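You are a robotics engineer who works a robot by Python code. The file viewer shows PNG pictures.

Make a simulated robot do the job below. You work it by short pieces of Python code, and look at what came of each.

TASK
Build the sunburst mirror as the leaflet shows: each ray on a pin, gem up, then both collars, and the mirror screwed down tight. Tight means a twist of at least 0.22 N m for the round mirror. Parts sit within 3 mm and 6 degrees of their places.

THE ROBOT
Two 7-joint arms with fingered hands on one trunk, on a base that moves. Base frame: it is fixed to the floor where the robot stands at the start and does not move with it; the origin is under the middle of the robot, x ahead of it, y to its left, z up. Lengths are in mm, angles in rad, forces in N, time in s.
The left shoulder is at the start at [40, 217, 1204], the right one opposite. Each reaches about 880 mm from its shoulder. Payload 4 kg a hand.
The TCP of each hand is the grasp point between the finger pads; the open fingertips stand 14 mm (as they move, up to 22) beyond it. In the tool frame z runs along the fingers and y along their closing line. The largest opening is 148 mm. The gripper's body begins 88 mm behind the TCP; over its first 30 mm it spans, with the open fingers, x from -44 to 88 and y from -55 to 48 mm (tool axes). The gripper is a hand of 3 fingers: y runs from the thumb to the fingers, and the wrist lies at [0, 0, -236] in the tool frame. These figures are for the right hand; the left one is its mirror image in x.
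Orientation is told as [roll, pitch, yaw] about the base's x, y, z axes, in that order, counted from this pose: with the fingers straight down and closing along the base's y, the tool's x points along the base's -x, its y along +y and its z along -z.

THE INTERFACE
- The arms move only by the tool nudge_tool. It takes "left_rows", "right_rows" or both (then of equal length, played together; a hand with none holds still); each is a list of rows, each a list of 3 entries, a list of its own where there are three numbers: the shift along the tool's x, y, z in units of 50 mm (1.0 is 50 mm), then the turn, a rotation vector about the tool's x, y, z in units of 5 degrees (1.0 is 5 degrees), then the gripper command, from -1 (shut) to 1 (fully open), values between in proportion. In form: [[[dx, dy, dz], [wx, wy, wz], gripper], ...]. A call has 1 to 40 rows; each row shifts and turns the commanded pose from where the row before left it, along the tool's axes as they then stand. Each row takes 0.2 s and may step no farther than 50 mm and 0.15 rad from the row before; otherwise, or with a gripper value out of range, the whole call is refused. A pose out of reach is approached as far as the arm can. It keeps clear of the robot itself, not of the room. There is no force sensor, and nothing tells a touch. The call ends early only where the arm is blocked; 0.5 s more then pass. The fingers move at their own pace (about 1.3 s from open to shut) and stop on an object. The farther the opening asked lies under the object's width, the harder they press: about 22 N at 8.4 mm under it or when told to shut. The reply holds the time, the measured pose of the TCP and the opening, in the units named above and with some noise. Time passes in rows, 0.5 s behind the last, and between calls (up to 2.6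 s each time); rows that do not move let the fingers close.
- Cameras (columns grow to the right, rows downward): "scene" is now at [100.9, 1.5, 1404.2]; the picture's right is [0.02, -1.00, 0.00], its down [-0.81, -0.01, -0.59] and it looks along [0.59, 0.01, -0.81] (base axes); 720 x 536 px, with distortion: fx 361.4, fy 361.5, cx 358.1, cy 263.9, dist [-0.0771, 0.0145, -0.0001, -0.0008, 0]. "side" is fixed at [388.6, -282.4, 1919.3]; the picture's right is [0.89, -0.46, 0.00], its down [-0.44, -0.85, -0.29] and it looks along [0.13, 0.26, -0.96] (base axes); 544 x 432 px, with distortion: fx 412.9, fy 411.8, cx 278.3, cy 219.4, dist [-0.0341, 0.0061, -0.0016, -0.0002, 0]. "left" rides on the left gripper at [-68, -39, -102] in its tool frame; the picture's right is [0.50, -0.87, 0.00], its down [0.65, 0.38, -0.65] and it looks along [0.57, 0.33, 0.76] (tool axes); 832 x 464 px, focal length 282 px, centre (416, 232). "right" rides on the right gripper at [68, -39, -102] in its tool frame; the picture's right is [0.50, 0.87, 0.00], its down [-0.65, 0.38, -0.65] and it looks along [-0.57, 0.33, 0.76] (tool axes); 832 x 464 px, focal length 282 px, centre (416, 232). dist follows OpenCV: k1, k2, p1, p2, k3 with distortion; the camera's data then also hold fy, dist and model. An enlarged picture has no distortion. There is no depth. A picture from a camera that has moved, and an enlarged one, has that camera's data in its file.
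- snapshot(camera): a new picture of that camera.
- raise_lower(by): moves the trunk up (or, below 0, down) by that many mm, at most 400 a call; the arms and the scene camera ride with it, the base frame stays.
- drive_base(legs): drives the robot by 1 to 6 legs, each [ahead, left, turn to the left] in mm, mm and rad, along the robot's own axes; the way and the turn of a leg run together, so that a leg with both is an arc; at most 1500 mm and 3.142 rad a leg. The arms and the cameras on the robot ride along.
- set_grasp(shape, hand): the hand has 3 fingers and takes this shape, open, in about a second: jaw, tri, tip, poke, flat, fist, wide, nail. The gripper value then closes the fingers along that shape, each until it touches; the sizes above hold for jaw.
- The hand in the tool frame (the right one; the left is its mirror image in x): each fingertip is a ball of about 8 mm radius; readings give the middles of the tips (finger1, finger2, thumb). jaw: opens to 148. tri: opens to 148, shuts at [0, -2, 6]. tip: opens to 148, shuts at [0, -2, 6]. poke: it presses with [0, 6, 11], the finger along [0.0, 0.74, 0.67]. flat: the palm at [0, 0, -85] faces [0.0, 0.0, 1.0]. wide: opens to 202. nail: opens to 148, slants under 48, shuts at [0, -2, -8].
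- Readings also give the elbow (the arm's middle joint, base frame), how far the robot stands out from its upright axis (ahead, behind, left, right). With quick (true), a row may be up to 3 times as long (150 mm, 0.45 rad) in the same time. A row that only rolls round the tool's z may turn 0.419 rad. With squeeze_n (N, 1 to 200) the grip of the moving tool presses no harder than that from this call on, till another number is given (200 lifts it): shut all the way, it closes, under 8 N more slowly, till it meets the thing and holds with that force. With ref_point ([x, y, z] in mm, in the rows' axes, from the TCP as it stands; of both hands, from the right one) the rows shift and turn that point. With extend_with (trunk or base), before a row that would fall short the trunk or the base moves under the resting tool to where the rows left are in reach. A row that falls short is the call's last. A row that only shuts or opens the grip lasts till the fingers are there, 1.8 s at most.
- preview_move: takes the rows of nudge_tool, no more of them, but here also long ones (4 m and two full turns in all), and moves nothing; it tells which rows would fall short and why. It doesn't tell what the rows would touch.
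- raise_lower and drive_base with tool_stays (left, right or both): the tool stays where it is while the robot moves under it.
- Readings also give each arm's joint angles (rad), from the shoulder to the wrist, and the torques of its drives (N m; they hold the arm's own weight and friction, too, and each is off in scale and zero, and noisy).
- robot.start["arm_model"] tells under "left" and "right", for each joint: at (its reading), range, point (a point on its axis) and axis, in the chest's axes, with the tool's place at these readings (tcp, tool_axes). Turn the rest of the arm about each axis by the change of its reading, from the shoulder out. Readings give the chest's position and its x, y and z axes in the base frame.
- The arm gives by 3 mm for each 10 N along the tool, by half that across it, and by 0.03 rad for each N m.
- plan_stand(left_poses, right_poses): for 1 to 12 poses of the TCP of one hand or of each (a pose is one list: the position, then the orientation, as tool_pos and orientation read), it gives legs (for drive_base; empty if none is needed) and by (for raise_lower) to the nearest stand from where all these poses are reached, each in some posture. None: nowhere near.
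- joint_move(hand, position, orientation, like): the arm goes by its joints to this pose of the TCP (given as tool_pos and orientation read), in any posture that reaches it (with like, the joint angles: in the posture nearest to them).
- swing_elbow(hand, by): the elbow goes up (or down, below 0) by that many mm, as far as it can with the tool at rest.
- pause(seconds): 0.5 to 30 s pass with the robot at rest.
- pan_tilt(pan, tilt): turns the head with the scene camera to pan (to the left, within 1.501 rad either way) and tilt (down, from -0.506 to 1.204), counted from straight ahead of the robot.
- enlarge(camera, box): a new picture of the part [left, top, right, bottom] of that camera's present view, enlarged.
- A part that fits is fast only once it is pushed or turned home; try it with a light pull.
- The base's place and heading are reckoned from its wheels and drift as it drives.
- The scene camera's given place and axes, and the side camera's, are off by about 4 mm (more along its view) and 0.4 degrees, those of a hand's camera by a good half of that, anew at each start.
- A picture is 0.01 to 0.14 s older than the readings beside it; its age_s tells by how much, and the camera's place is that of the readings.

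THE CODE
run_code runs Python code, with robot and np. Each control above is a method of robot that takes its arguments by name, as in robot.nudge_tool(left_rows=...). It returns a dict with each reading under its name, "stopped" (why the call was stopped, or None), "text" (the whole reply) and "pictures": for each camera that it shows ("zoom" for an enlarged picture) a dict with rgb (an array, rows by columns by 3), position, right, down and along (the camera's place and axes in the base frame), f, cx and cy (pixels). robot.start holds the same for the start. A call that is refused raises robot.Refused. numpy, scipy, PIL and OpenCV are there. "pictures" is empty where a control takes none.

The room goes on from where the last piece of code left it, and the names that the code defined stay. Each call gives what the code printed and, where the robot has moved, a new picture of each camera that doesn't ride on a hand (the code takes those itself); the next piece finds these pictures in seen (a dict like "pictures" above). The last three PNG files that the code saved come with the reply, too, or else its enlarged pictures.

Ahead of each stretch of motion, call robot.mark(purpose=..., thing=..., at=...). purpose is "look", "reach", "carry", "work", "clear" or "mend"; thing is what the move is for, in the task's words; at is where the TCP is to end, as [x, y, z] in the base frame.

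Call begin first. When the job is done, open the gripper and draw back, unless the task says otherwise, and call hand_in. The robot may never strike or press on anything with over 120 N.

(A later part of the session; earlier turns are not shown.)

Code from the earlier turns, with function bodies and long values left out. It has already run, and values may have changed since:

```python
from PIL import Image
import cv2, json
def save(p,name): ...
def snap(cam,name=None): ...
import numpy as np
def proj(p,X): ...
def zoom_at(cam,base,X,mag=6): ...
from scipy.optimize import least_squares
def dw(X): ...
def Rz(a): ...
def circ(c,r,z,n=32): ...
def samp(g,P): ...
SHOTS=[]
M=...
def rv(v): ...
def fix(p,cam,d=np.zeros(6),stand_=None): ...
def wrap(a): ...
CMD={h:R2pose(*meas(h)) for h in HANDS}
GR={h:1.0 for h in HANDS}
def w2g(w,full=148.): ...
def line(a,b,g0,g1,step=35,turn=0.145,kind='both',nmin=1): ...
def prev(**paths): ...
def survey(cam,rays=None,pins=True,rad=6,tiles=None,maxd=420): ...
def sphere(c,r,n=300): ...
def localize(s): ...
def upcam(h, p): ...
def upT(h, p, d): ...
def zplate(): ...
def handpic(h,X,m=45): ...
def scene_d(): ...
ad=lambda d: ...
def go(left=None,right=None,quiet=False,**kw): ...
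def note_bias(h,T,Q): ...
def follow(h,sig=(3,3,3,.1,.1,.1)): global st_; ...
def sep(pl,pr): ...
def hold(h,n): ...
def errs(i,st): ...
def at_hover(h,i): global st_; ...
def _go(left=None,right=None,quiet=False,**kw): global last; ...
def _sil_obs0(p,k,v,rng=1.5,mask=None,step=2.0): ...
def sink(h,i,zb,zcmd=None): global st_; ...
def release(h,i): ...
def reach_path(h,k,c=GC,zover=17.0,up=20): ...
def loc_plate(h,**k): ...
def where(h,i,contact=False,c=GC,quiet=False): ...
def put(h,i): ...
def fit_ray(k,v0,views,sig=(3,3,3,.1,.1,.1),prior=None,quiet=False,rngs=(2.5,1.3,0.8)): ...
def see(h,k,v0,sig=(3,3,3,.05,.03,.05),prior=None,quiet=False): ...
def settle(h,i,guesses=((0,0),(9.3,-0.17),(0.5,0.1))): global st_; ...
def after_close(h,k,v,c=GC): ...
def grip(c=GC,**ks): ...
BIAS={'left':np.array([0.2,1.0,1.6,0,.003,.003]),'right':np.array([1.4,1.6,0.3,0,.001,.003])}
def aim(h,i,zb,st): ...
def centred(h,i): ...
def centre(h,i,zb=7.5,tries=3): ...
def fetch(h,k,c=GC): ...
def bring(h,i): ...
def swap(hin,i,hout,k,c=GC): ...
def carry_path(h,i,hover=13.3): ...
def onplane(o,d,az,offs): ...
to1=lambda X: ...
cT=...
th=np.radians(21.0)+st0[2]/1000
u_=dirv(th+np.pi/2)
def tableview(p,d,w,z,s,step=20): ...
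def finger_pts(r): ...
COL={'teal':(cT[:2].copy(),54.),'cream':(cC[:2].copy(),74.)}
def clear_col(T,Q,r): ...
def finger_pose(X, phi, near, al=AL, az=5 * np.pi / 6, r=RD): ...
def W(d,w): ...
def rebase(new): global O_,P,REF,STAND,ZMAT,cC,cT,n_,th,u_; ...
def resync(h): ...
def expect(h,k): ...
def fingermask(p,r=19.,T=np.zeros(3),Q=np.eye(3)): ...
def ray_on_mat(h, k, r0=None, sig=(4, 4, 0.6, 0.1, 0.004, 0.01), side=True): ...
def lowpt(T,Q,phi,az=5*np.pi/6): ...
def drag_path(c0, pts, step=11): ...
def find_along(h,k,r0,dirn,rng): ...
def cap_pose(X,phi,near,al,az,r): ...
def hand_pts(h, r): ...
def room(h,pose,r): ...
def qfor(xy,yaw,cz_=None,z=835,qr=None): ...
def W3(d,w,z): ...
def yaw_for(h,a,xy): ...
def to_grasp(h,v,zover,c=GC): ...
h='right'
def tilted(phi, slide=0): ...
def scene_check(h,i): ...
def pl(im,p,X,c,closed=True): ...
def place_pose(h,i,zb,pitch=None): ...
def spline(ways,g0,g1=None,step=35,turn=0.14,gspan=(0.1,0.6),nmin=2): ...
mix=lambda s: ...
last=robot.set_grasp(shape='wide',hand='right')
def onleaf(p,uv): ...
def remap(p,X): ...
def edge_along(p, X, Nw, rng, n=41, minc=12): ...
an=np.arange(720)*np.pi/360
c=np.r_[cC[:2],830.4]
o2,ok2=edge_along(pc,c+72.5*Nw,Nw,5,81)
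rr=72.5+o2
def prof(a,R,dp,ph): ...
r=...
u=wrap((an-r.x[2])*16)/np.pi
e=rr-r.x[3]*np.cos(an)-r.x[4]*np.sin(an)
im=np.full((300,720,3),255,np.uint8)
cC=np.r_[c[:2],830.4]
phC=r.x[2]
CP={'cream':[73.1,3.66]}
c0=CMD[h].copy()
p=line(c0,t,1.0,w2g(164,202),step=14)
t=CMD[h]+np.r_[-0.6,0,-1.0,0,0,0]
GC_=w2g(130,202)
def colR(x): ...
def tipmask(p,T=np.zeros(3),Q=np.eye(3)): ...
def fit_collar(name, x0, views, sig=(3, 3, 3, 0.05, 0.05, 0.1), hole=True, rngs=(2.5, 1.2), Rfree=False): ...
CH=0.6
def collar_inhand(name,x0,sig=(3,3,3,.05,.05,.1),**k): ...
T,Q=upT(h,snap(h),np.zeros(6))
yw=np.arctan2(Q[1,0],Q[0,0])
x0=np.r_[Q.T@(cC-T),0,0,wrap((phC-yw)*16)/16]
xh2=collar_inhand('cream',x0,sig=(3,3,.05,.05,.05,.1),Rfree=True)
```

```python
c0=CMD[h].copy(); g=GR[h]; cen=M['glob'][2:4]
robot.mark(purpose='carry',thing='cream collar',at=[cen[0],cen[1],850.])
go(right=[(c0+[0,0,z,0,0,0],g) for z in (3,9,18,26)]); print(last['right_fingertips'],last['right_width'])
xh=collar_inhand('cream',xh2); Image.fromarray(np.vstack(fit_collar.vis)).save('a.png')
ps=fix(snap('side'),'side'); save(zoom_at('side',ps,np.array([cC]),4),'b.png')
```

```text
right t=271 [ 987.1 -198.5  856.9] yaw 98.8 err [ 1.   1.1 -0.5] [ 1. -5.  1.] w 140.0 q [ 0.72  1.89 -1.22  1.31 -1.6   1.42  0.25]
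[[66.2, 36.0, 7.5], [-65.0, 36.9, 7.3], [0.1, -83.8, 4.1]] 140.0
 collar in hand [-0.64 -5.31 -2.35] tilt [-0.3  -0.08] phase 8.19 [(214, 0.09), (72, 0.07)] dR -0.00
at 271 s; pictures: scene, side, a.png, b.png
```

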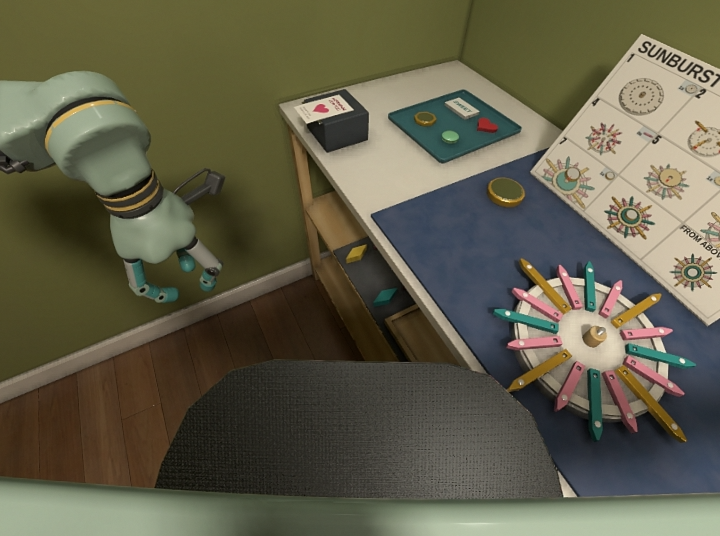

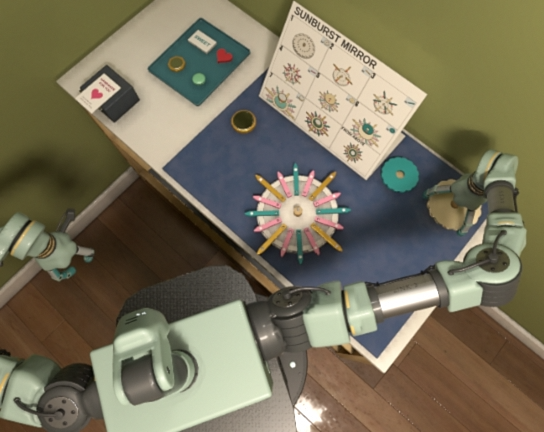

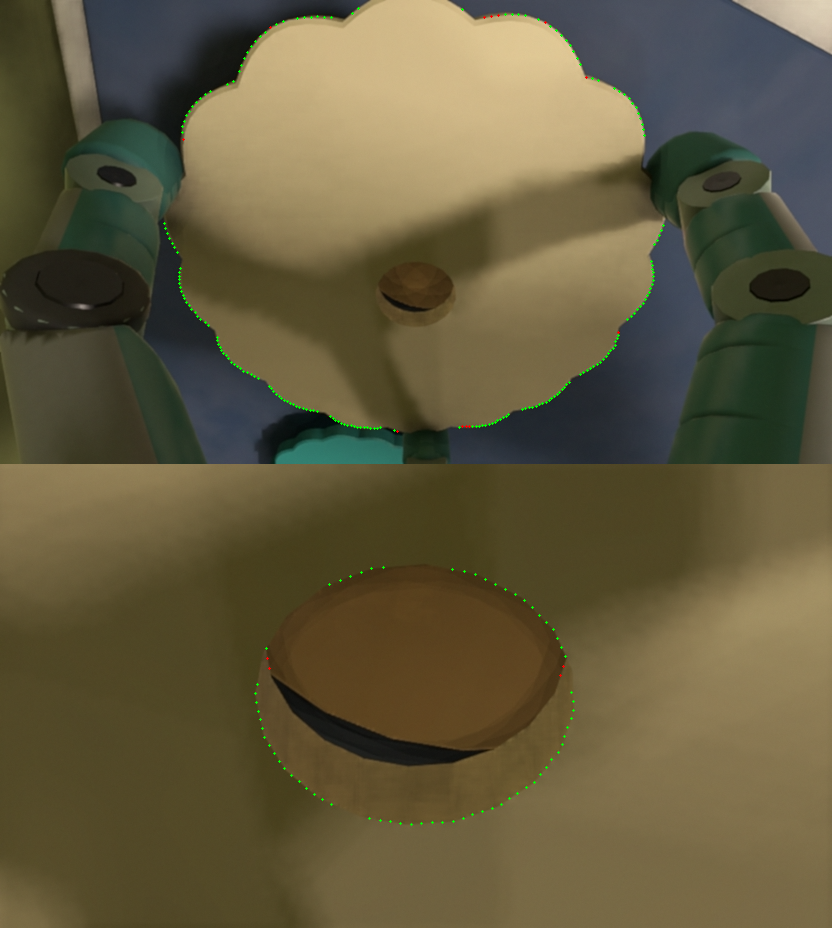

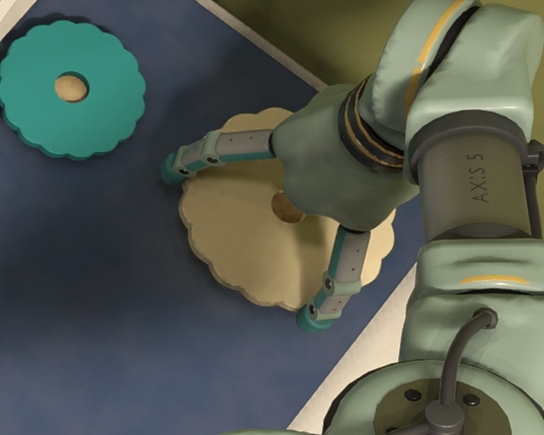

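```python
dS=scene_d(); X=np.array([np.r_[cen,846]]); pH=fix(zoom_at('scene',fix(snap('scene'),'scene'),X,6),'scene',dS)
uv=proj(pH,X)[0]; k=3; im=cv2.resize(pH['rgb'],None,fx=k,fy=k,interpolation=cv2.INTER_CUBIC)
def plk(im,p,X,c,k,closed=True): cv2.polylines(im,[np.round((np.clip(proj(p,np.array(X)),-4000,4000)+.5)*k*16-8).astype(np.int32)],closed,c,1,cv2.LINE_AA,4)
raw=im.copy()
for r_,z_ in ((12,zplate()),(12,850.5),(10.5,852),(4,852),(4,863.8)): plk(im,pH,circ(cen,r_,z_,48),(255,0,0),k)
x0_,y0_=(uv*k).astype(int); Image.fromarray(np.hstack([raw[y0_-330:y0_+330,x0_-330:x0_+330],im[y0_-330:y0_+330,x0_-330:x0_+330]])).save('a.png'); print(dS)
def collar_pose(xh,zbot,near):
    y=M['glob'][4]-xh[5]; y=near+wrap((y-near)*16)/16; w=-(Rz(y)[:2,:2]@xh[3:5])*0; Qn=rv(np.r_[w,0])@Rz(y)
    return np.r_[np.r_[cen,zbot+8]-Qn@xh[:3],y,w]
BIAS[h]=np.array([1.8,1.8,0.5,0,0,0])
t=collar_pose(xh,870,CMD[h][3])-BIAS[h]; c0=CMD[h].copy(); mix=lambda s: c0[3:]+(t[3:]-c0[3:])*s
ways=[c0,np.r_[W(440,150),875,mix(.1)],np.r_[W(320,270),893,mix(.5)],np.r_[W(205,410),891,mix(.9)],t]
p=spline(ways,g,step=34)
for q,_ in p: print(dw(q)[0].round(0),q[2].round(1),np.degrees(q[3]).round(1),room(h,q,82))
```

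```text
[-0.23 -0.17 -0.01  0.49  0.26  0.51]
[459. 136.] 863.3 98.7 {'wall': 67, 'leaflet': 134, 'teal': 32.8, 'cream': 18.2}
[444. 147.] 873.5 98.8 {'wall': 82, 'leaflet': 123, 'teal': 37.4, 'cream': 28.4}
[422. 166.] 879.8 99.0 {'wall': 104, 'leaflet': 108, 'teal': 42.5, 'cream': 34.8}
[399. 187.] 884.8 99.1 {'wall': 127, 'leaflet': 96, 'teal': 51.7, 'cream': 39.7}
[377. 209.] 888.6 99.2 {'wall': 149, 'leaflet': 90, 'teal': 63.5, 'cream': 43.6}
[355. 233.] 891.3 99.3 {'wall': 171, 'leaflet': 93, 'teal': 53.3, 'cream': 48.8}
[333. 256.] 892.8 99.4 {'wall': 193, 'leaflet': 104, 'teal': 49.9, 'cream': 64.6}
[312. 279.] 893.0 99.6 {'wall': 214, 'leaflet': 91, 'teal': 50.1, 'cream': 87.0}
[292. 304.] 892.9 99.7 {'wall': 234, 'leaflet': 77, 'teal': 54.1, 'cream': 113.4}
[272. 329.] 892.7 99.8 {'wall': 253, 'leaflet': 71, 'teal': 64.8, 'cream': 142.1}
[253. 354.] 892.4 99.9 {'wall': 272, 'leaflet': 75, 'teal': 82.4, 'cream': 171.8}
[234. 379.] 891.9 100.0 {'wall': 292, 'leaflet': 90, 'teal': 105.1, 'cream': 201.8}
[213. 402.] 891.3 100.1 {'wall': 313, 'leaflet': 107, 'teal': 130.9, 'cream': 231.4}
[190. 423.] 888.3 100.2 {'wall': 335, 'leaflet': 125, 'teal': 157.8, 'cream': 260.2}
[175. 436.] 882.7 100.3 {'wall': 351, 'leaflet': 136, 'teal': 175.7, 'cream': 278.7}
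[167. 443.] 879.9 100.3 {'wall': 359, 'leaflet': 142, 'teal': 184.8, 'cream': 288.1}
at 271 s; pictures: a.png
```

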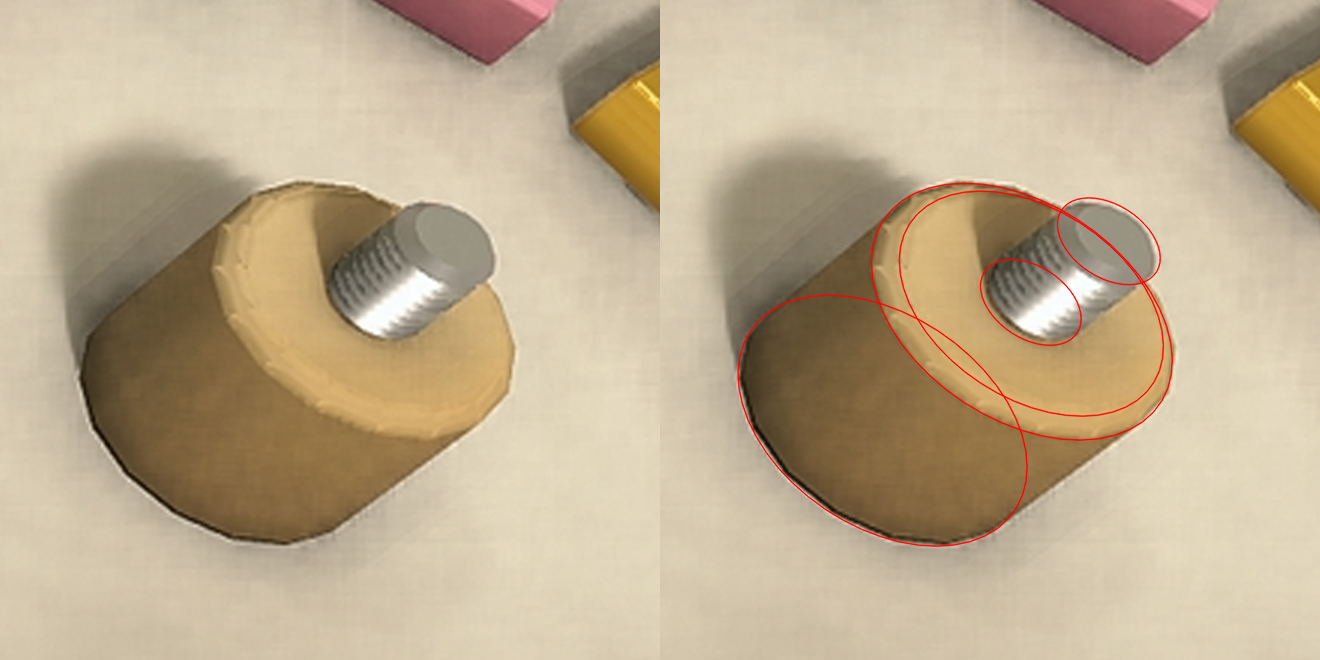

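```python
t2=t-[0,0,13,0,0,0]
p=p[:-1]+[(t,g),(t-[0,0,5,0,0,0],g),(t-[0,0,10,0,0,0],g),(t2,g)]
txt=prev(right=p); assert 'every row is in reach' in txt, txt
go(right=p); xh=collar_inhand('cream',xh); a_=np.vstack(fit_collar.vis)
Image.fromarray(a_).save('a.png'); save(snap(h),'r.png')
pH=fix(zoom_at('scene',fix(snap('scene'),'scene'),np.array([np.r_[cen,860]]),4),'scene'); save(pH,'b.png')
```

```text
right t=275 [601.2  -3.  866.9] yaw 100.2 err [2.5 4.2 0. ] [-2.  0. -1.] w 139.9 q [ 0.8   1.21 -0.68  2.39 -2.51  2.35  1.41]
 collar in hand [-0.29 -4.9  -2.79] tilt [-0.1  -0.17] phase 8.02 [(201, 0.14), (88, 0.07)] dR 0.00
at 275 s; pictures: scene, side, a.png, r.png, b.png
```

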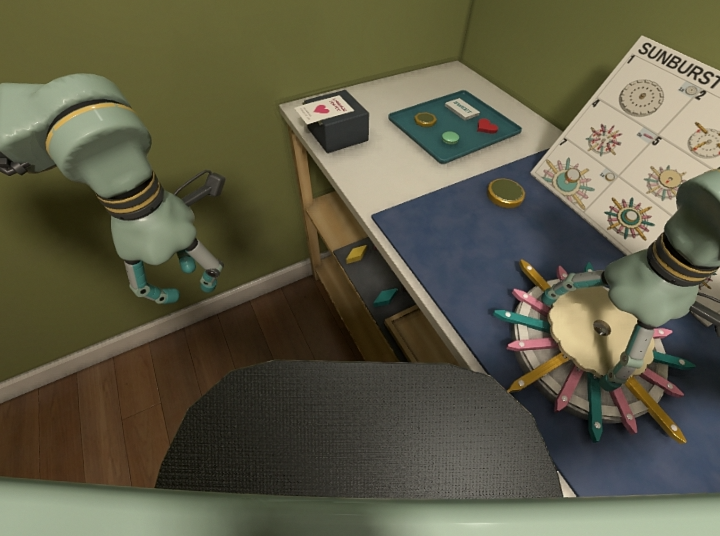

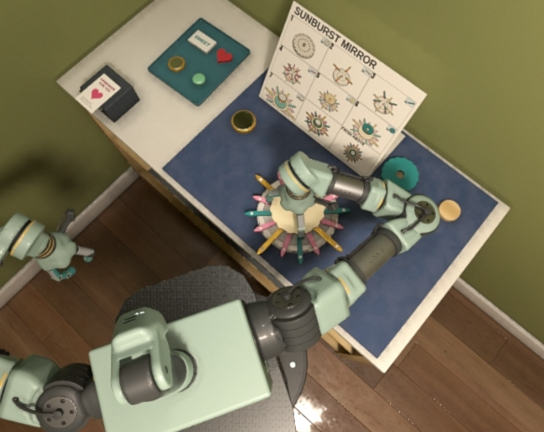

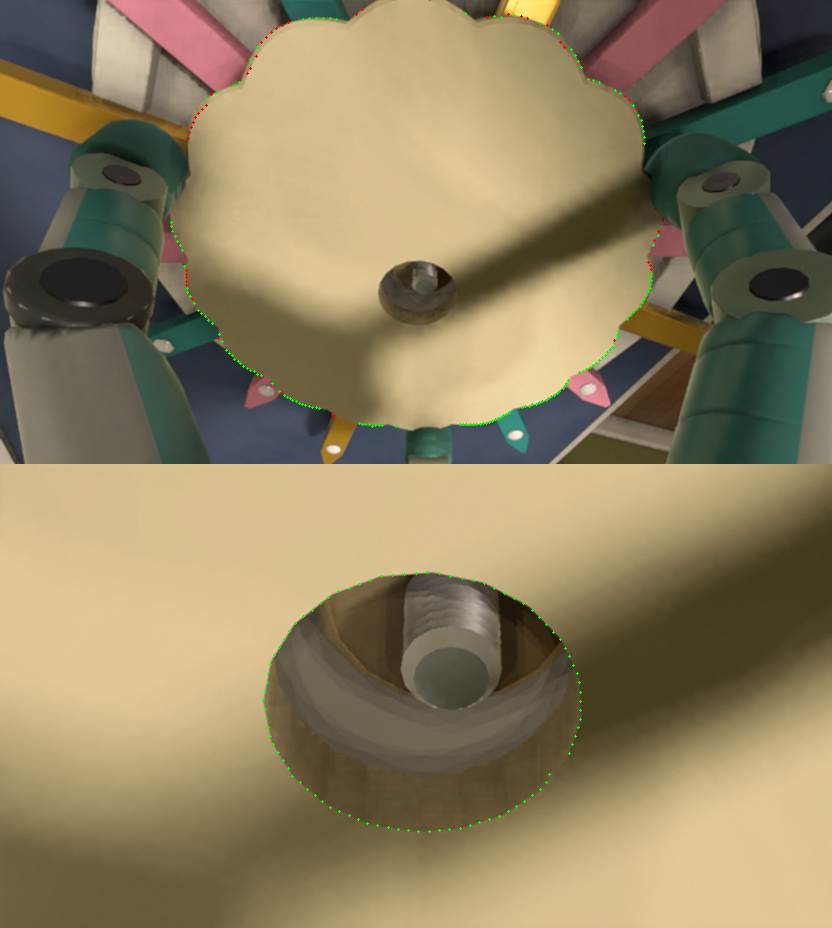

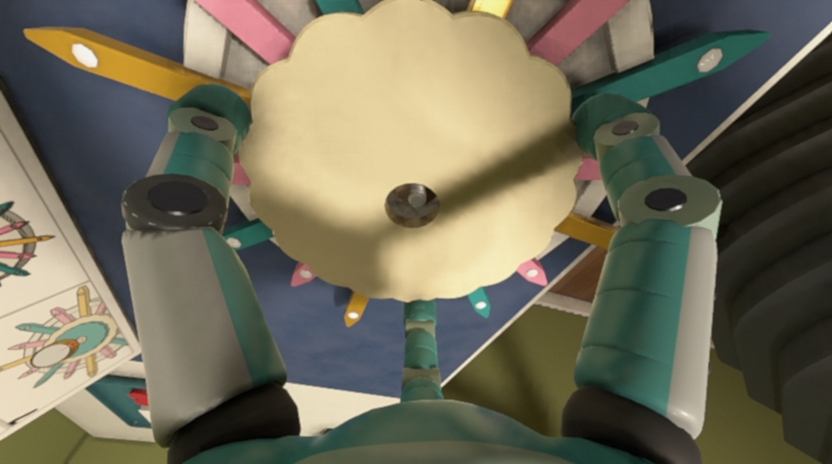

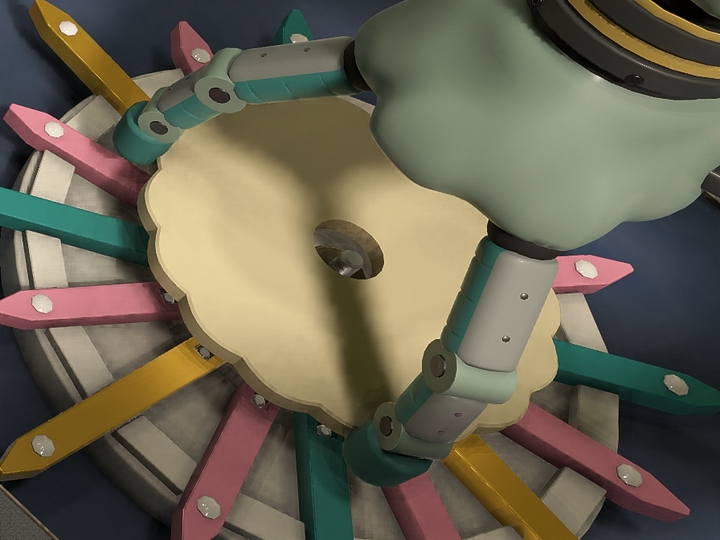

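```python
def fit_circle(p,c,r,rng=1.2,free_r=False,mask=None,R=np.eye(3),n=96,minc=8):
    # horizontal circle at the height of c
    a=np.arange(n)*2*np.pi/n; N=np.c_[np.cos(a),np.sin(a),0*a]@R.T; c=np.array(c,float)
    for rg in (rng,rng*.6,rng*.4):
        o,ok=edge_along(p,c+r*N,N,rg,minc=minc); U=proj(p,c+(r+o)[:,None]*N)
        if mask is not None: ok&=mask(U)
        s=least_squares(lambda x:np.r_[(x[0]+N[:,:2]@x[1:]-o)[ok],x[0]*(0.01 if free_r else 30)],np.zeros(3),loss='cauchy',f_scale=.12); c[:2]+=s.x[1:]; r+=s.x[0]*free_r
    fit_circle.U=U[ok]; fit_circle.q=(int(ok.sum()),round(float(np.median(np.abs(s.fun[:-1]))),2)); return c,r
ZSTUD=863.8
def hand_d():
    s=survey(h,pins=False,rad=4); d=localize(s); SHOTS.pop(); hand_d.q=(len(s['names']),np.median(s['res']).round(2)); return d
def hole_vs_stud(xh,stud=True):
    dH=hand_d(); dS=scene_d(); T,Q=upT(h,snap(h),dH); C=T+Q@xh[:3]; S=np.r_[cen,ZSTUD]
    ps=[fix(handpic(h,(circ(C,13,C[2],16)-T)@Q,14),h,dH),fix(zoom_at('scene',fix(snap('scene'),'scene'),np.array([C]),6),'scene',dS)]; obs=[]; ims=[]
    for p in ps:
        c,_=fit_circle(p,C,12.5,2.5); U=fit_circle.U; q1=fit_circle.q; uv=proj(p,c)[0]; txt=''
        if stud:
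            s,rs=fit_circle(p,S,3.0,.9,free_r=True); U=np.vstack([U,fit_circle.U]); txt='stud off %s r %.2f %s'%((s-S)[:2].round(2),rs,fit_circle.q)
            if fit_circle.q[0]>45 and fit_circle.q[1]<.12 and np.linalg.norm(s-S)<1: uv=uv-(proj(p,s)[0]-proj(p,S)[0])
        print('  hole',(c[:2]-cen).round(2),q1,txt); obs.append((p,uv))
        k=400/(34*p['f']/((C-p['position'])@p['along'])); A=np.array([[k,0,200-k*uv[0]],[0,k,200-k*uv[1]]]); im=cv2.warpAffine(p['rgb'],A,(400,400),flags=cv2.INTER_CUBIC)
        for u in U@A[:,:2].T+A[:,2]: cv2.circle(im,(int(round(u[0])),int(round(u[1]))),0,(0,255,0),-1)
        ims.append(im)
    r=least_squares(lambda X:np.concatenate([(proj(p,X)[0]-uv)/(p['f']/((X-p['position'])@p['along'])) for p,uv in obs]),C)
    Rw=Q@colR(xh); ph=wrap((np.arctan2(Rw[1,0],Rw[0,0])-M['glob'][4])*16)/16
    print(' hole - hub',(r.x[:2]-cen).round(2),'top z %.1f'%r.x[2],'miss',np.abs(r.fun).max().round(2),'| hand only',(C[:2]-cen).round(2),C[2].round(1),hand_d.q,'| tilt',np.degrees(Rw[:2,2]).round(2),'phase %.1f'%np.degrees(ph))
    hole_vs_stud.vis=np.hstack(ims); return r.x,Rw,ph
C,Rw,ph=hole_vs_stud(xh); Image.fromarray(hole_vs_stud.vis).save('a.png')
```

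```text
hole [0.2  3.45] (96, 0.04) stud off [-0.1   0.31] r 2.97 (92, 0.02)
  hole [-0.69  3.6 ] (94, 0.04) stud off [-0.33 -0.08] r 3.84 (32, 0.06)
 hole - hub [-0.08  3.77] top z 864.2 miss 0.15 | hand only [0.27 3.34] 865.0 (7, np.float64(0.33)) | tilt [-0.18 -0.29] phase -0.4
at 275 s; pictures: a.png
```

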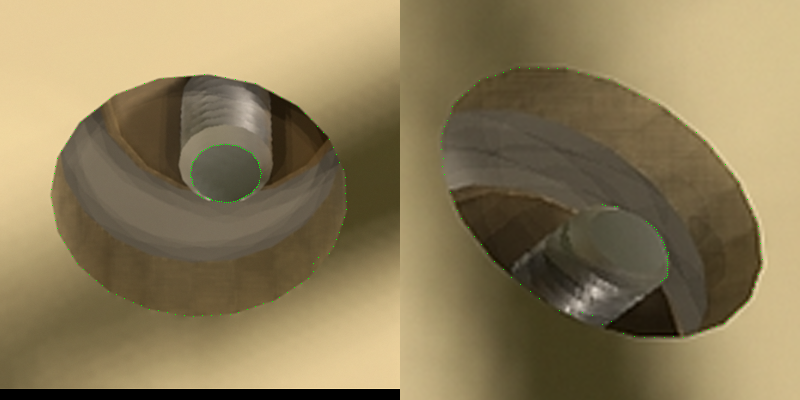

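```python
c0=CMD[h].copy(); t=c0+np.r_[0,-3.2,-2.5,-ph,0,0]
go(right=[((c0+t)/2,g),(t,g)]); xh=collar_inhand('cream',xh); C,Rw,ph=hole_vs_stud(xh); Image.fromarray(hole_vs_stud.vis).save('a.png')
```

```text
right t=276 [600.8  -7.3 864.1] yaw 100.6 err [ 2.1  3.1 -0.3] [-2. -2. -1.] w 139.4 q [ 0.78  1.22 -0.67  2.4  -2.51  2.33  1.42]
 collar in hand [-0.19 -4.47 -2.81] tilt [-0.07 -0.14] phase 8.01 [(192, 0.19), (87, 0.06)] dR 0.00
  hole [-0.8  -0.37] (94, 0.03) stud off [-0.1   0.37] r 2.98 (94, 0.02)
  hole [-1.68 -0.22] (92, 0.04) stud off [0.59 0.15] r 2.94 (13, 0.04)
 hole - hub [-1.09 -0.08] top z 860.3 miss 0.17 | hand only [-0.74 -0.4 ] 861.1 (6, np.float64(0.45)) | tilt [-0.14 -0.16] phase 0.0
at 276 s; pictures: scene, side, a.png
```

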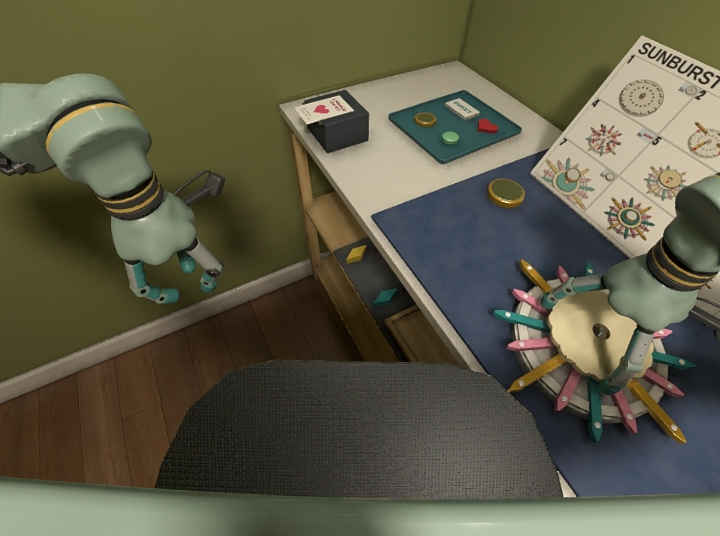

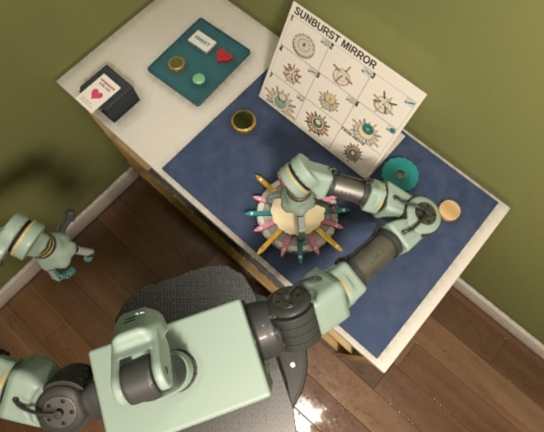

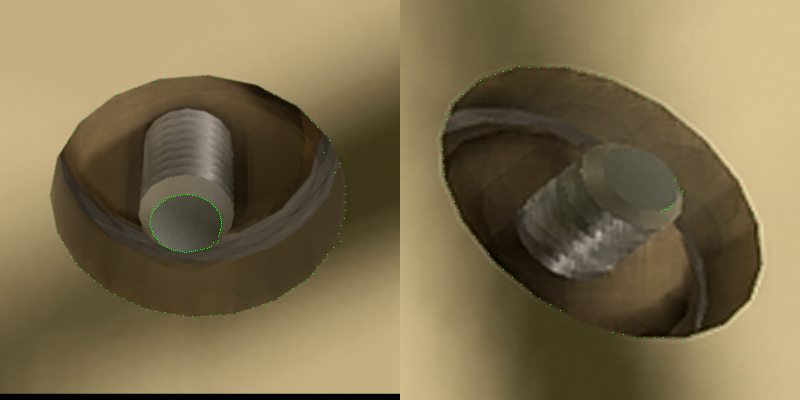

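```python
c0=CMD[h].copy(); e=np.r_[0.9,0.2,0,0,0,0]
go(right=[(c0+e-[0,0,z,0,0,0],g) for z in (0.3,1.5,3.5,6,7.8)]); xh=collar_inhand('cream',xh); C,Rw,ph=hole_vs_stud(xh); Image.fromarray(hole_vs_stud.vis).save('a.png')
print(last['right_fingertips'],last['right_joint torques'])
save(zoom_at('scene',fix(snap('scene'),'scene'),np.array([np.r_[cen,850]]),4),'b.png')
```

```text
right t=277 [602.4  -6.  855.7] yaw 100.6 err [ 2.8  4.2 -0.9] [-2. -2. -1.] w 139.3 q [ 0.74  1.23 -0.67  2.4  -2.51  2.3   1.42]
 collar in hand [-0.23 -4.42 -2.75] tilt [ 0.03 -0.07] phase 8.13 [(184, 0.13), (89, 0.08)] dR 0.00
  hole [ 1.16 -0.45] (95, 0.05) stud off [-0.15  0.42] r 2.97 (92, 0.02)
  hole [ 0.12 -0.39] (96, 0.04) stud off [0.54 0.14] r 2.97 (59, 0.07)
 hole - hub [ 0.67 -0.07] top z 852.5 miss 0.04 | hand only [ 1.26 -0.5 ] 853.9 (6, np.float64(0.35)) | tilt [-0.04 -0.03] phase 0.2
[[64.5, 37.4, 7.0], [-65.4, 36.6, 5.5], [0.0, -82.6, 4.3]] [8.65, 8.68, 6.34, 0.37, -0.08, 0.05, 0.14]
at 277 s; pictures: scene, side, a.png, b.png
```

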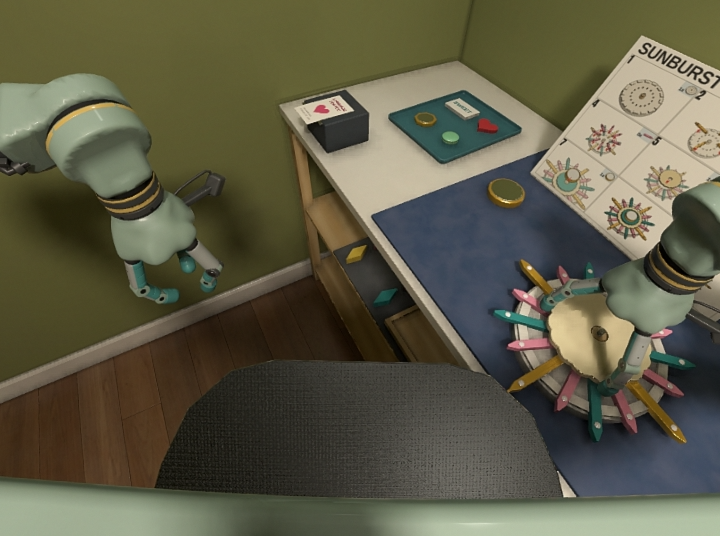

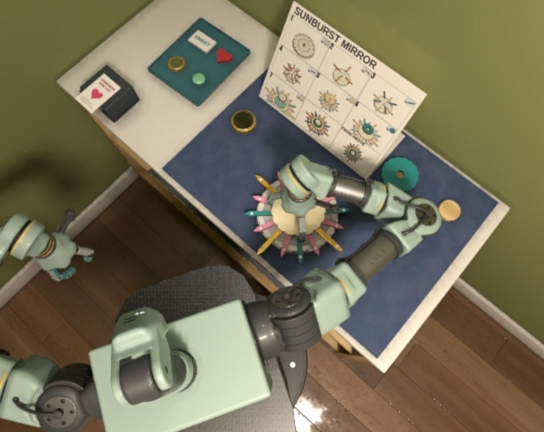

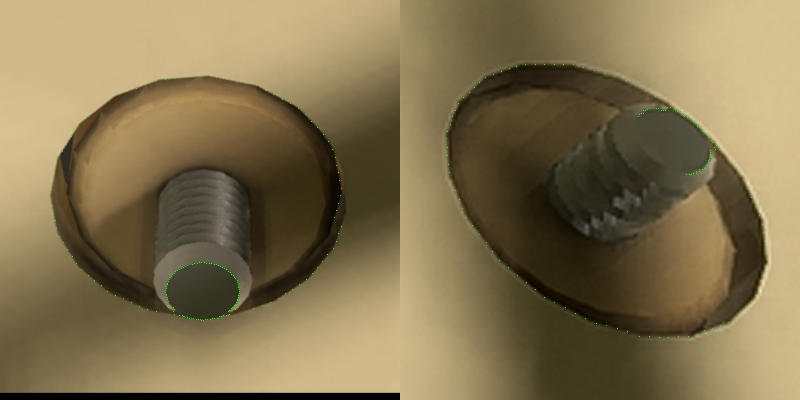

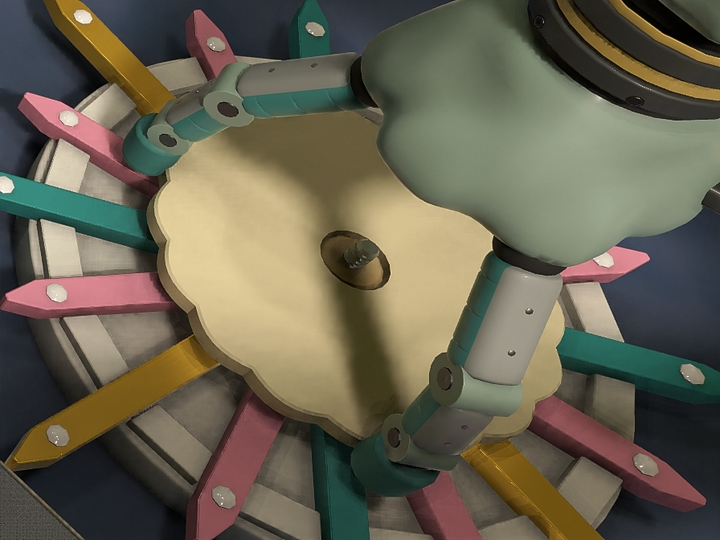

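```python
c0=CMD[h].copy(); t=c0+np.r_[-0.4,0,-2.0,0,0,0]; G160=w2g(160,202)
go(right=[(t,g),(t,g)],quiet=True)
robot.mark(purpose='clear',thing='cream collar',at=t[:3].tolist()); go(right=[(t,G160)])
T,Q=upT(h,snap(h),np.zeros(6)); x0=xh.copy(); x0[2]=846-T[2]
xs=collar_inhand('cream',x0); C,Rw,ph=hole_vs_stud(xs); Image.fromarray(hole_vs_stud.vis).save('a.png')
save(zoom_at('scene',fix(snap('scene'),'scene'),np.array([np.r_[cen,850]]),4),'b.png')
```

```text
right t=279 [600.6  -6.8 854.6] yaw 100.6 err [1.4 3.4 0. ] [-2. -2. -1.] w 159.3 q [ 0.74  1.22 -0.67  2.4  -2.52  2.3   1.43]
 collar in hand [-0.34 -5.33 -8.53] tilt [-0.04 -0.12] phase 8.06 [(244, 0.14), (67, 0.18)] dR 0.00
  hole [ 0.96 -0.12] (70, 0.06) stud off [-0.15  0.41] r 2.97 (96, 0.01)
  hole [-0.12 -0.18] (74, 0.08) stud off [0.52 0.2 ] r 2.99 (62, 0.06)
 hole - hub [0.5  0.16] top z 845.4 miss 0.03 | hand only [ 1.1  -0.27] 846.8 (6, np.float64(0.3)) | tilt [-0.11 -0.13] phase 0.1
at 279 s; pictures: scene, side, a.png, b.png
```

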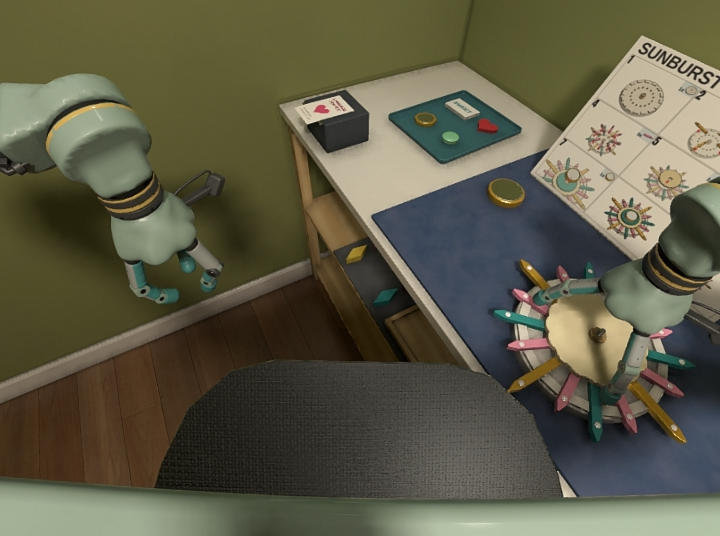

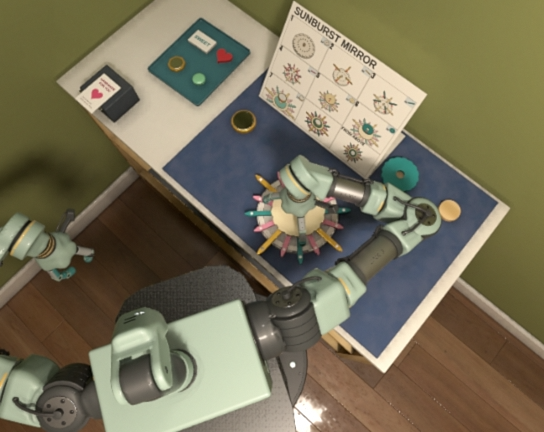

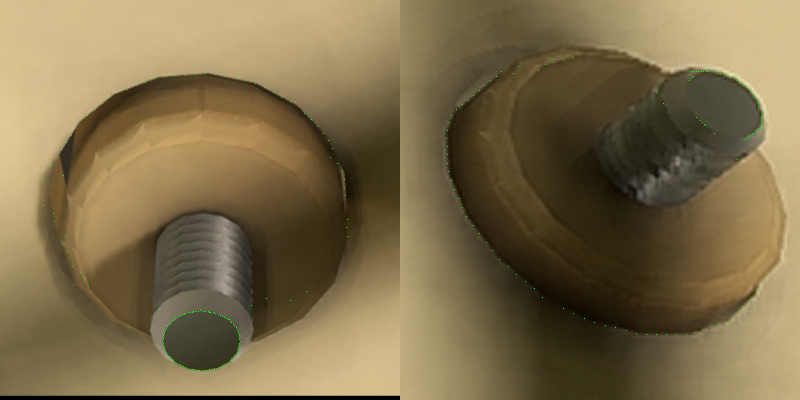

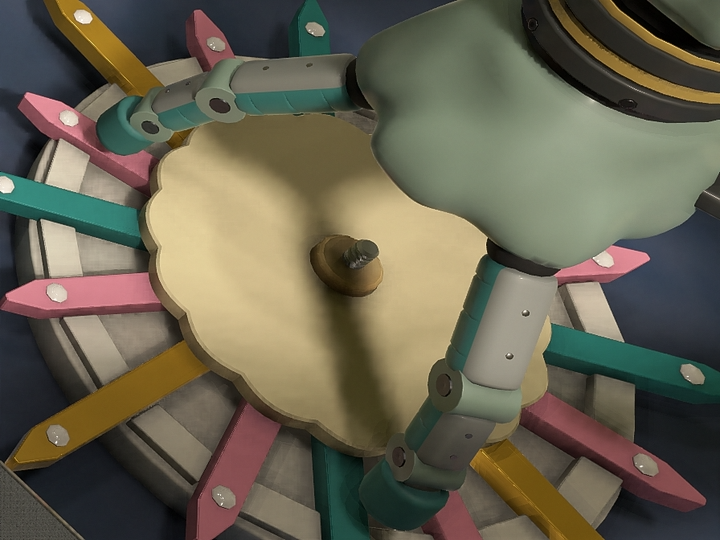

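```python
XC=np.r_[C,0,0,M['glob'][4]+ph]; del COL['cream']
c0=CMD[h].copy(); yT=th+np.radians(120); tT=np.r_[cT[:2],862,yT,0,0]-np.r_[2,2,0,0,0,0]; mix=lambda s: c0[3:]+(tT[3:]-c0[3:])*s
l1=c0+[0,0,6,0,0,0]; l2=c0+[0,0,18,0,0,0]; G148=w2g(146,202)
p=[(l1,GR[h]),(l2,GR[h])]+spline([l2,np.r_[W(185,430),888,mix(.05)],np.r_[W(255,335),892,mix(.45)],np.r_[W(345,280),886,mix(.9)],np.r_[W(425,285),872,mix(1)],tT],GR[h],G148,step=36,gspan=(0.1,0.4))
for q,g in p: print(dw(q)[0].round(0),q[2].round(1),np.degrees(q[3]).round(0),round(g,2),room(h,q+BIAS[h],8+50.5*(g+1)))
print(room(h,np.r_[cT[:2],834,yT,0,0],70),room(h,np.r_[cT[:2],834,yT,0,0],61))
print(prev(right=p)); save(snap('right'),'r.png')
```

```text
[166. 440.] 860.6 101.0 0.58 {'wall': 351, 'leaflet': 126, 'teal': 173.6}
[166. 440.] 872.6 101.0 0.58 {'wall': 351, 'leaflet': 132, 'teal': 175.7}
[174. 436.] 880.8 101.0 0.58 {'wall': 343, 'leaflet': 129, 'teal': 169.7}
[190. 427.] 888.5 103.0 0.58 {'wall': 327, 'leaflet': 119, 'teal': 155.9}
[209. 403.] 890.4 107.0 0.55 {'wall': 309, 'leaflet': 104, 'teal': 133.0}
[227. 372.] 891.5 112.0 0.5 {'wall': 293, 'leaflet': 91, 'teal': 110.3}
[247. 343.] 892.0 117.0 0.46 {'wall': 276, 'leaflet': 76, 'teal': 89.5}
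[271. 322.] 891.7 122.0 0.45 {'wall': 253, 'leaflet': 59, 'teal': 69.5}
[299. 303.] 890.1 128.0 0.45 {'wall': 228, 'leaflet': 43, 'teal': 52.1}
[329. 287.] 887.6 134.0 0.45 {'wall': 198, 'leaflet': 33, 'teal': 43.0}
[359. 277.] 884.4 137.0 0.45 {'wall': 166, 'leaflet': 34, 'teal': 39.8}
[392. 278.] 879.1 139.0 0.45 {'wall': 131, 'leaflet': 30, 'teal': 34.5}
[425. 285.] 872.1 140.0 0.45 {'wall': 97, 'leaflet': 22, 'teal': 27.5}
[444. 292.] 865.7 140.0 0.45 {'wall': 78, 'leaflet': 15, 'teal': 26.2}
[454. 297.] 862.0 140.0 0.45 {'wall': 68, 'leaflet': 10, 'teal': 29.9}
{'wall': 68, 'leaflet': 14, 'teal': 8.0} {'wall': 68, 'leaflet': 17, 'teal': -1.0}
every row is in reach
right fingertips at the last pose, as now bent (base frame): [[950.0, -128.0, 859.0], [834.0, -29.0, 859.0], [977.0, 22.0, 860.0]]
at 279 s; pictures: scene, side, r.png
```

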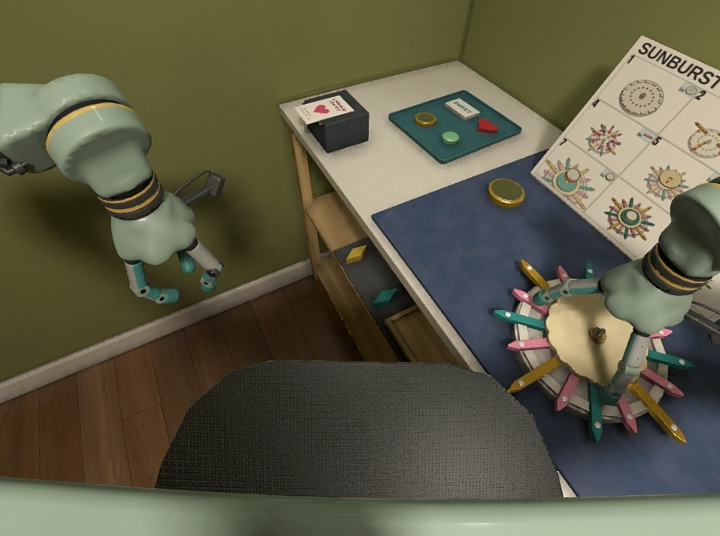

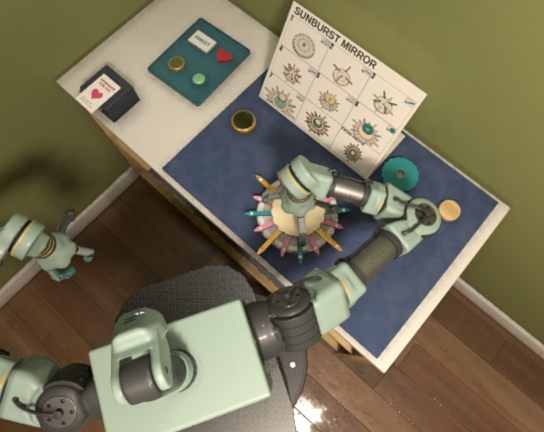

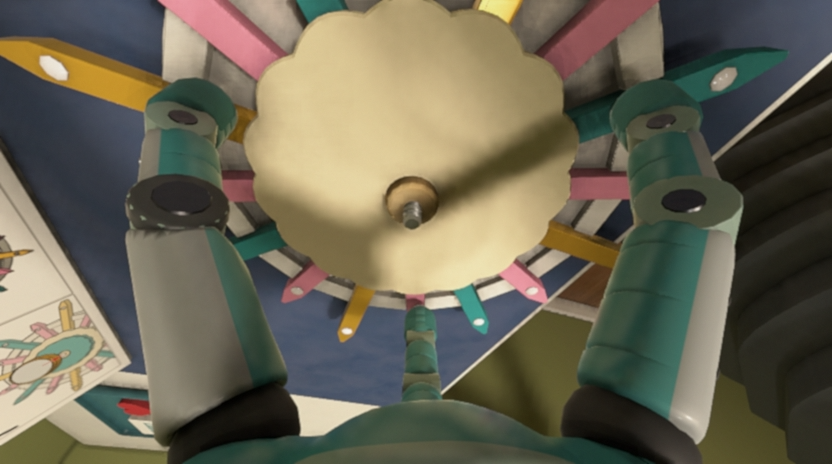

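```python
tT2=tT+np.r_[-7*u_,0,0,0,0]
p=[(l1,GR[h]),(l2,GR[h])]+spline([l2,np.r_[W(185,430),888,mix(.05)],np.r_[W(255,335),892,mix(.45)],np.r_[W(345,278),886,mix(.9)],np.r_[W(425,282),872,mix(1)],tT2],GR[h],G148,step=36,gspan=(0.1,0.4))
robot.mark(purpose='reach',thing='teal collar',at=[cT[0],cT[1],834.]); go(right=p)
last=robot.set_grasp(shape='jaw',hand='right'); GR[h]=1.0; print(last['right_fingertips'],last['right_width'])
T,Q=upT(h,snap(h),np.zeros(6)); yw=np.arctan2(Q[1,0],Q[0,0])
pc=fix(handpic(h,(circ(cT,55,830.4,24)-T)@Q,10),h); ph_=fix(handpic(h,(circ(cT,13,830.4,24)-T)@Q,14),h)
c,rh=fit_circle(ph_,np.r_[cT[:2],830.4],12.5,3,free_r=True); print(dw(c),rh,fit_circle.q)
an=np.arange(720)*np.pi/360; Nw=np.c_[np.cos(an),np.sin(an),0*an]; o2,ok2=edge_along(pc,c+52.5*Nw,Nw,5,81); rr=52.5+o2; ok2&=tipmask(pc,T,Q)(proj(pc,c+rr[:,None]*Nw))
r=least_squares(lambda x:(prof(an,x[0],x[1],x[2])+x[3]*np.cos(an)+x[4]*np.sin(an)-rr)[ok2],[54,3,np.angle(np.sum((rr-rr[ok2].mean())[ok2]*np.exp(16j*an[ok2])))/16,0,0],loss='cauchy',f_scale=.3)
print(r.x,np.degrees(r.x[2]),np.median(np.abs(r.fun)),ok2.sum()); CP['teal']=[r.x[0],r.x[1]]
x0=np.r_[Q.T@(c-T),0,0,wrap((r.x[2]-yw)*16)/16]; xt=collar_inhand('teal',x0,sig=(3,3,.3,.01,.01,.1),Rfree=True); Image.fromarray(np.vstack(fit_collar.vis)).save('a.png')
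ps=fix(snap('side'),'side'); save(zoom_at('side',ps,np.array([T+[0,0,100]]),3),'b.png')
```

```text
right t=284 [923.1 -51.8 861.7] yaw 139.7 err [ 2.7  1.7 -0.3] [-1.  1. -2.] w 145.7 q [ 0.44  1.66 -0.61  1.45 -1.98  1.69 -0.14]
[[70.7, 41.1, 5.7], [-70.9, 40.5, 6.2], [0.3, -81.6, 6.3]] 146.8
[[457.47 298.37]] 12.585963157467571 (95, 0.03)
[53.53  2.72 -0.05  0.68 -0.18] -2.635492839129678 0.20756621230946593 719
 collar in hand [  5.92  -4.06 -31.05] tilt [0.17 0.06] phase -7.42 [(270, 0.07), (90, 0.15)] dR 0.15
at 284 s; pictures: scene, side, a.png, b.png
```

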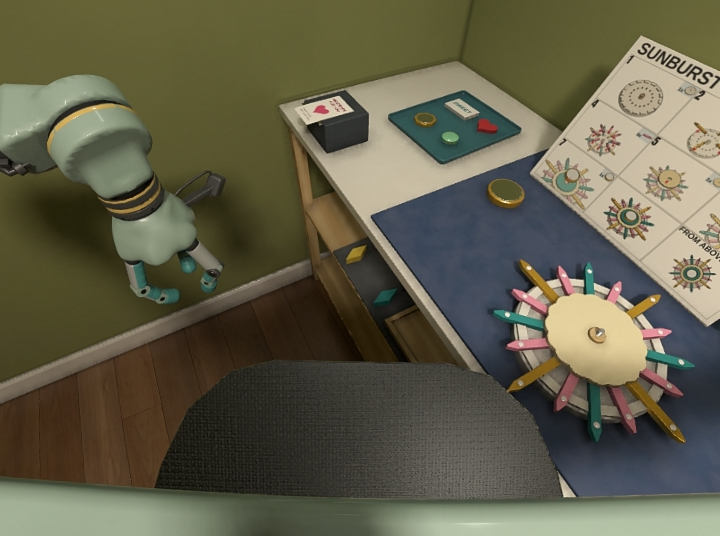

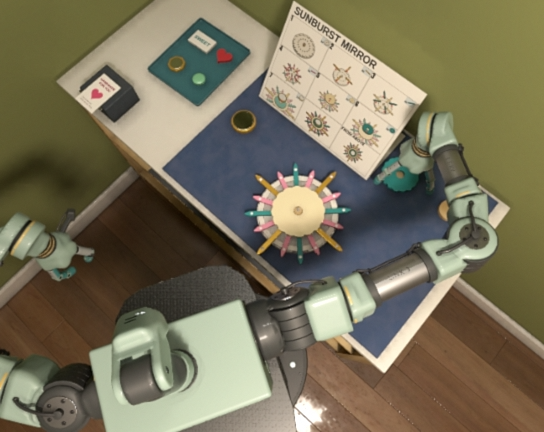

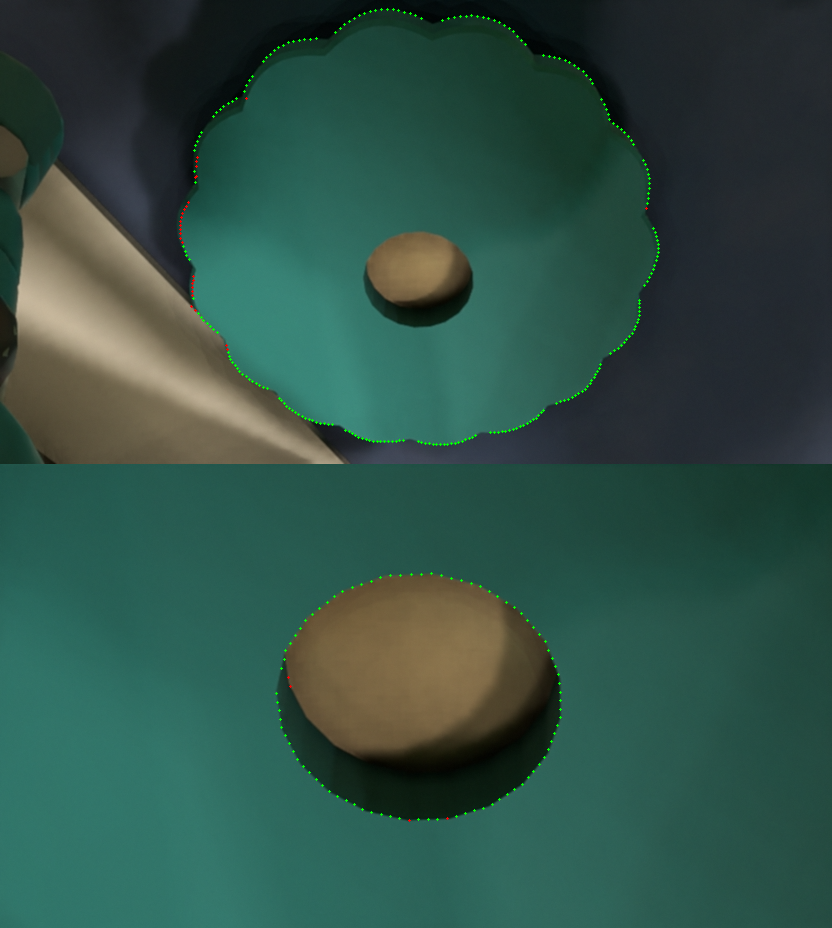

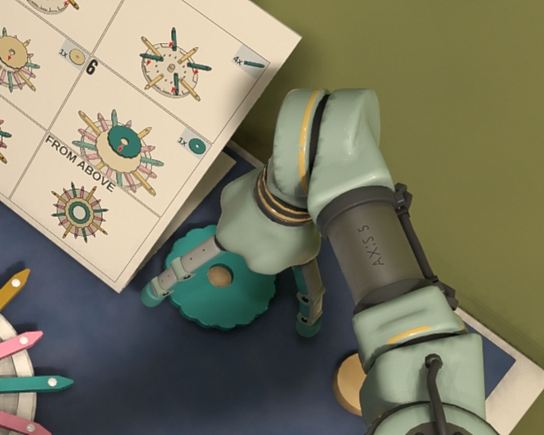

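```python
Cw=T+Q@xt[:3]; c0=CMD[h].copy(); t=c0+np.r_[Cw[:2]-T[:2],Cw[2]+3.2-T[2],0,0,0]; print((t-c0).round(1))
G122=w2g(122); m=t.copy(); m[2]=c0[2]-10
go(right=[((c0+m)/2,w2g(136)),(m,w2g(126)),(t+[0,0,9,0,0,0],G122),(t+[0,0,3,0,0,0],G122),(t,G122)])
T,Q=upT(h,snap(h),np.zeros(6)); x0=xt.copy(); x0[:3]=Q.T@(Cw-T); xt=collar_inhand('teal',x0); print(x0[:3],last['right_fingertips'])
Image.fromarray(np.vstack(fit_collar.vis)).save('a.png')
```

```text
[ -1.8   7.  -27.8   0.    0.    0. ]
right t=286 [921.2 -45.4 833.9] yaw 139.7 err [ 2.6  1.1 -0.3] [-1.  2. -1.] w 121.2 q [ 0.42  1.61 -0.62  1.43 -2.    1.64 -0.11]
 collar in hand [-0.12  0.29 -2.85] tilt [0.09 0.12] phase -7.45 [(253, 0.08), (89, 0.14)] dR -0.00
[-0.3  -1.02 -4.55] [[56.3, 32.8, 7.1], [-57.3, 33.3, 5.7], [-0.6, -68.9, 7.3]]
at 286 s; pictures: scene, side, a.png
```

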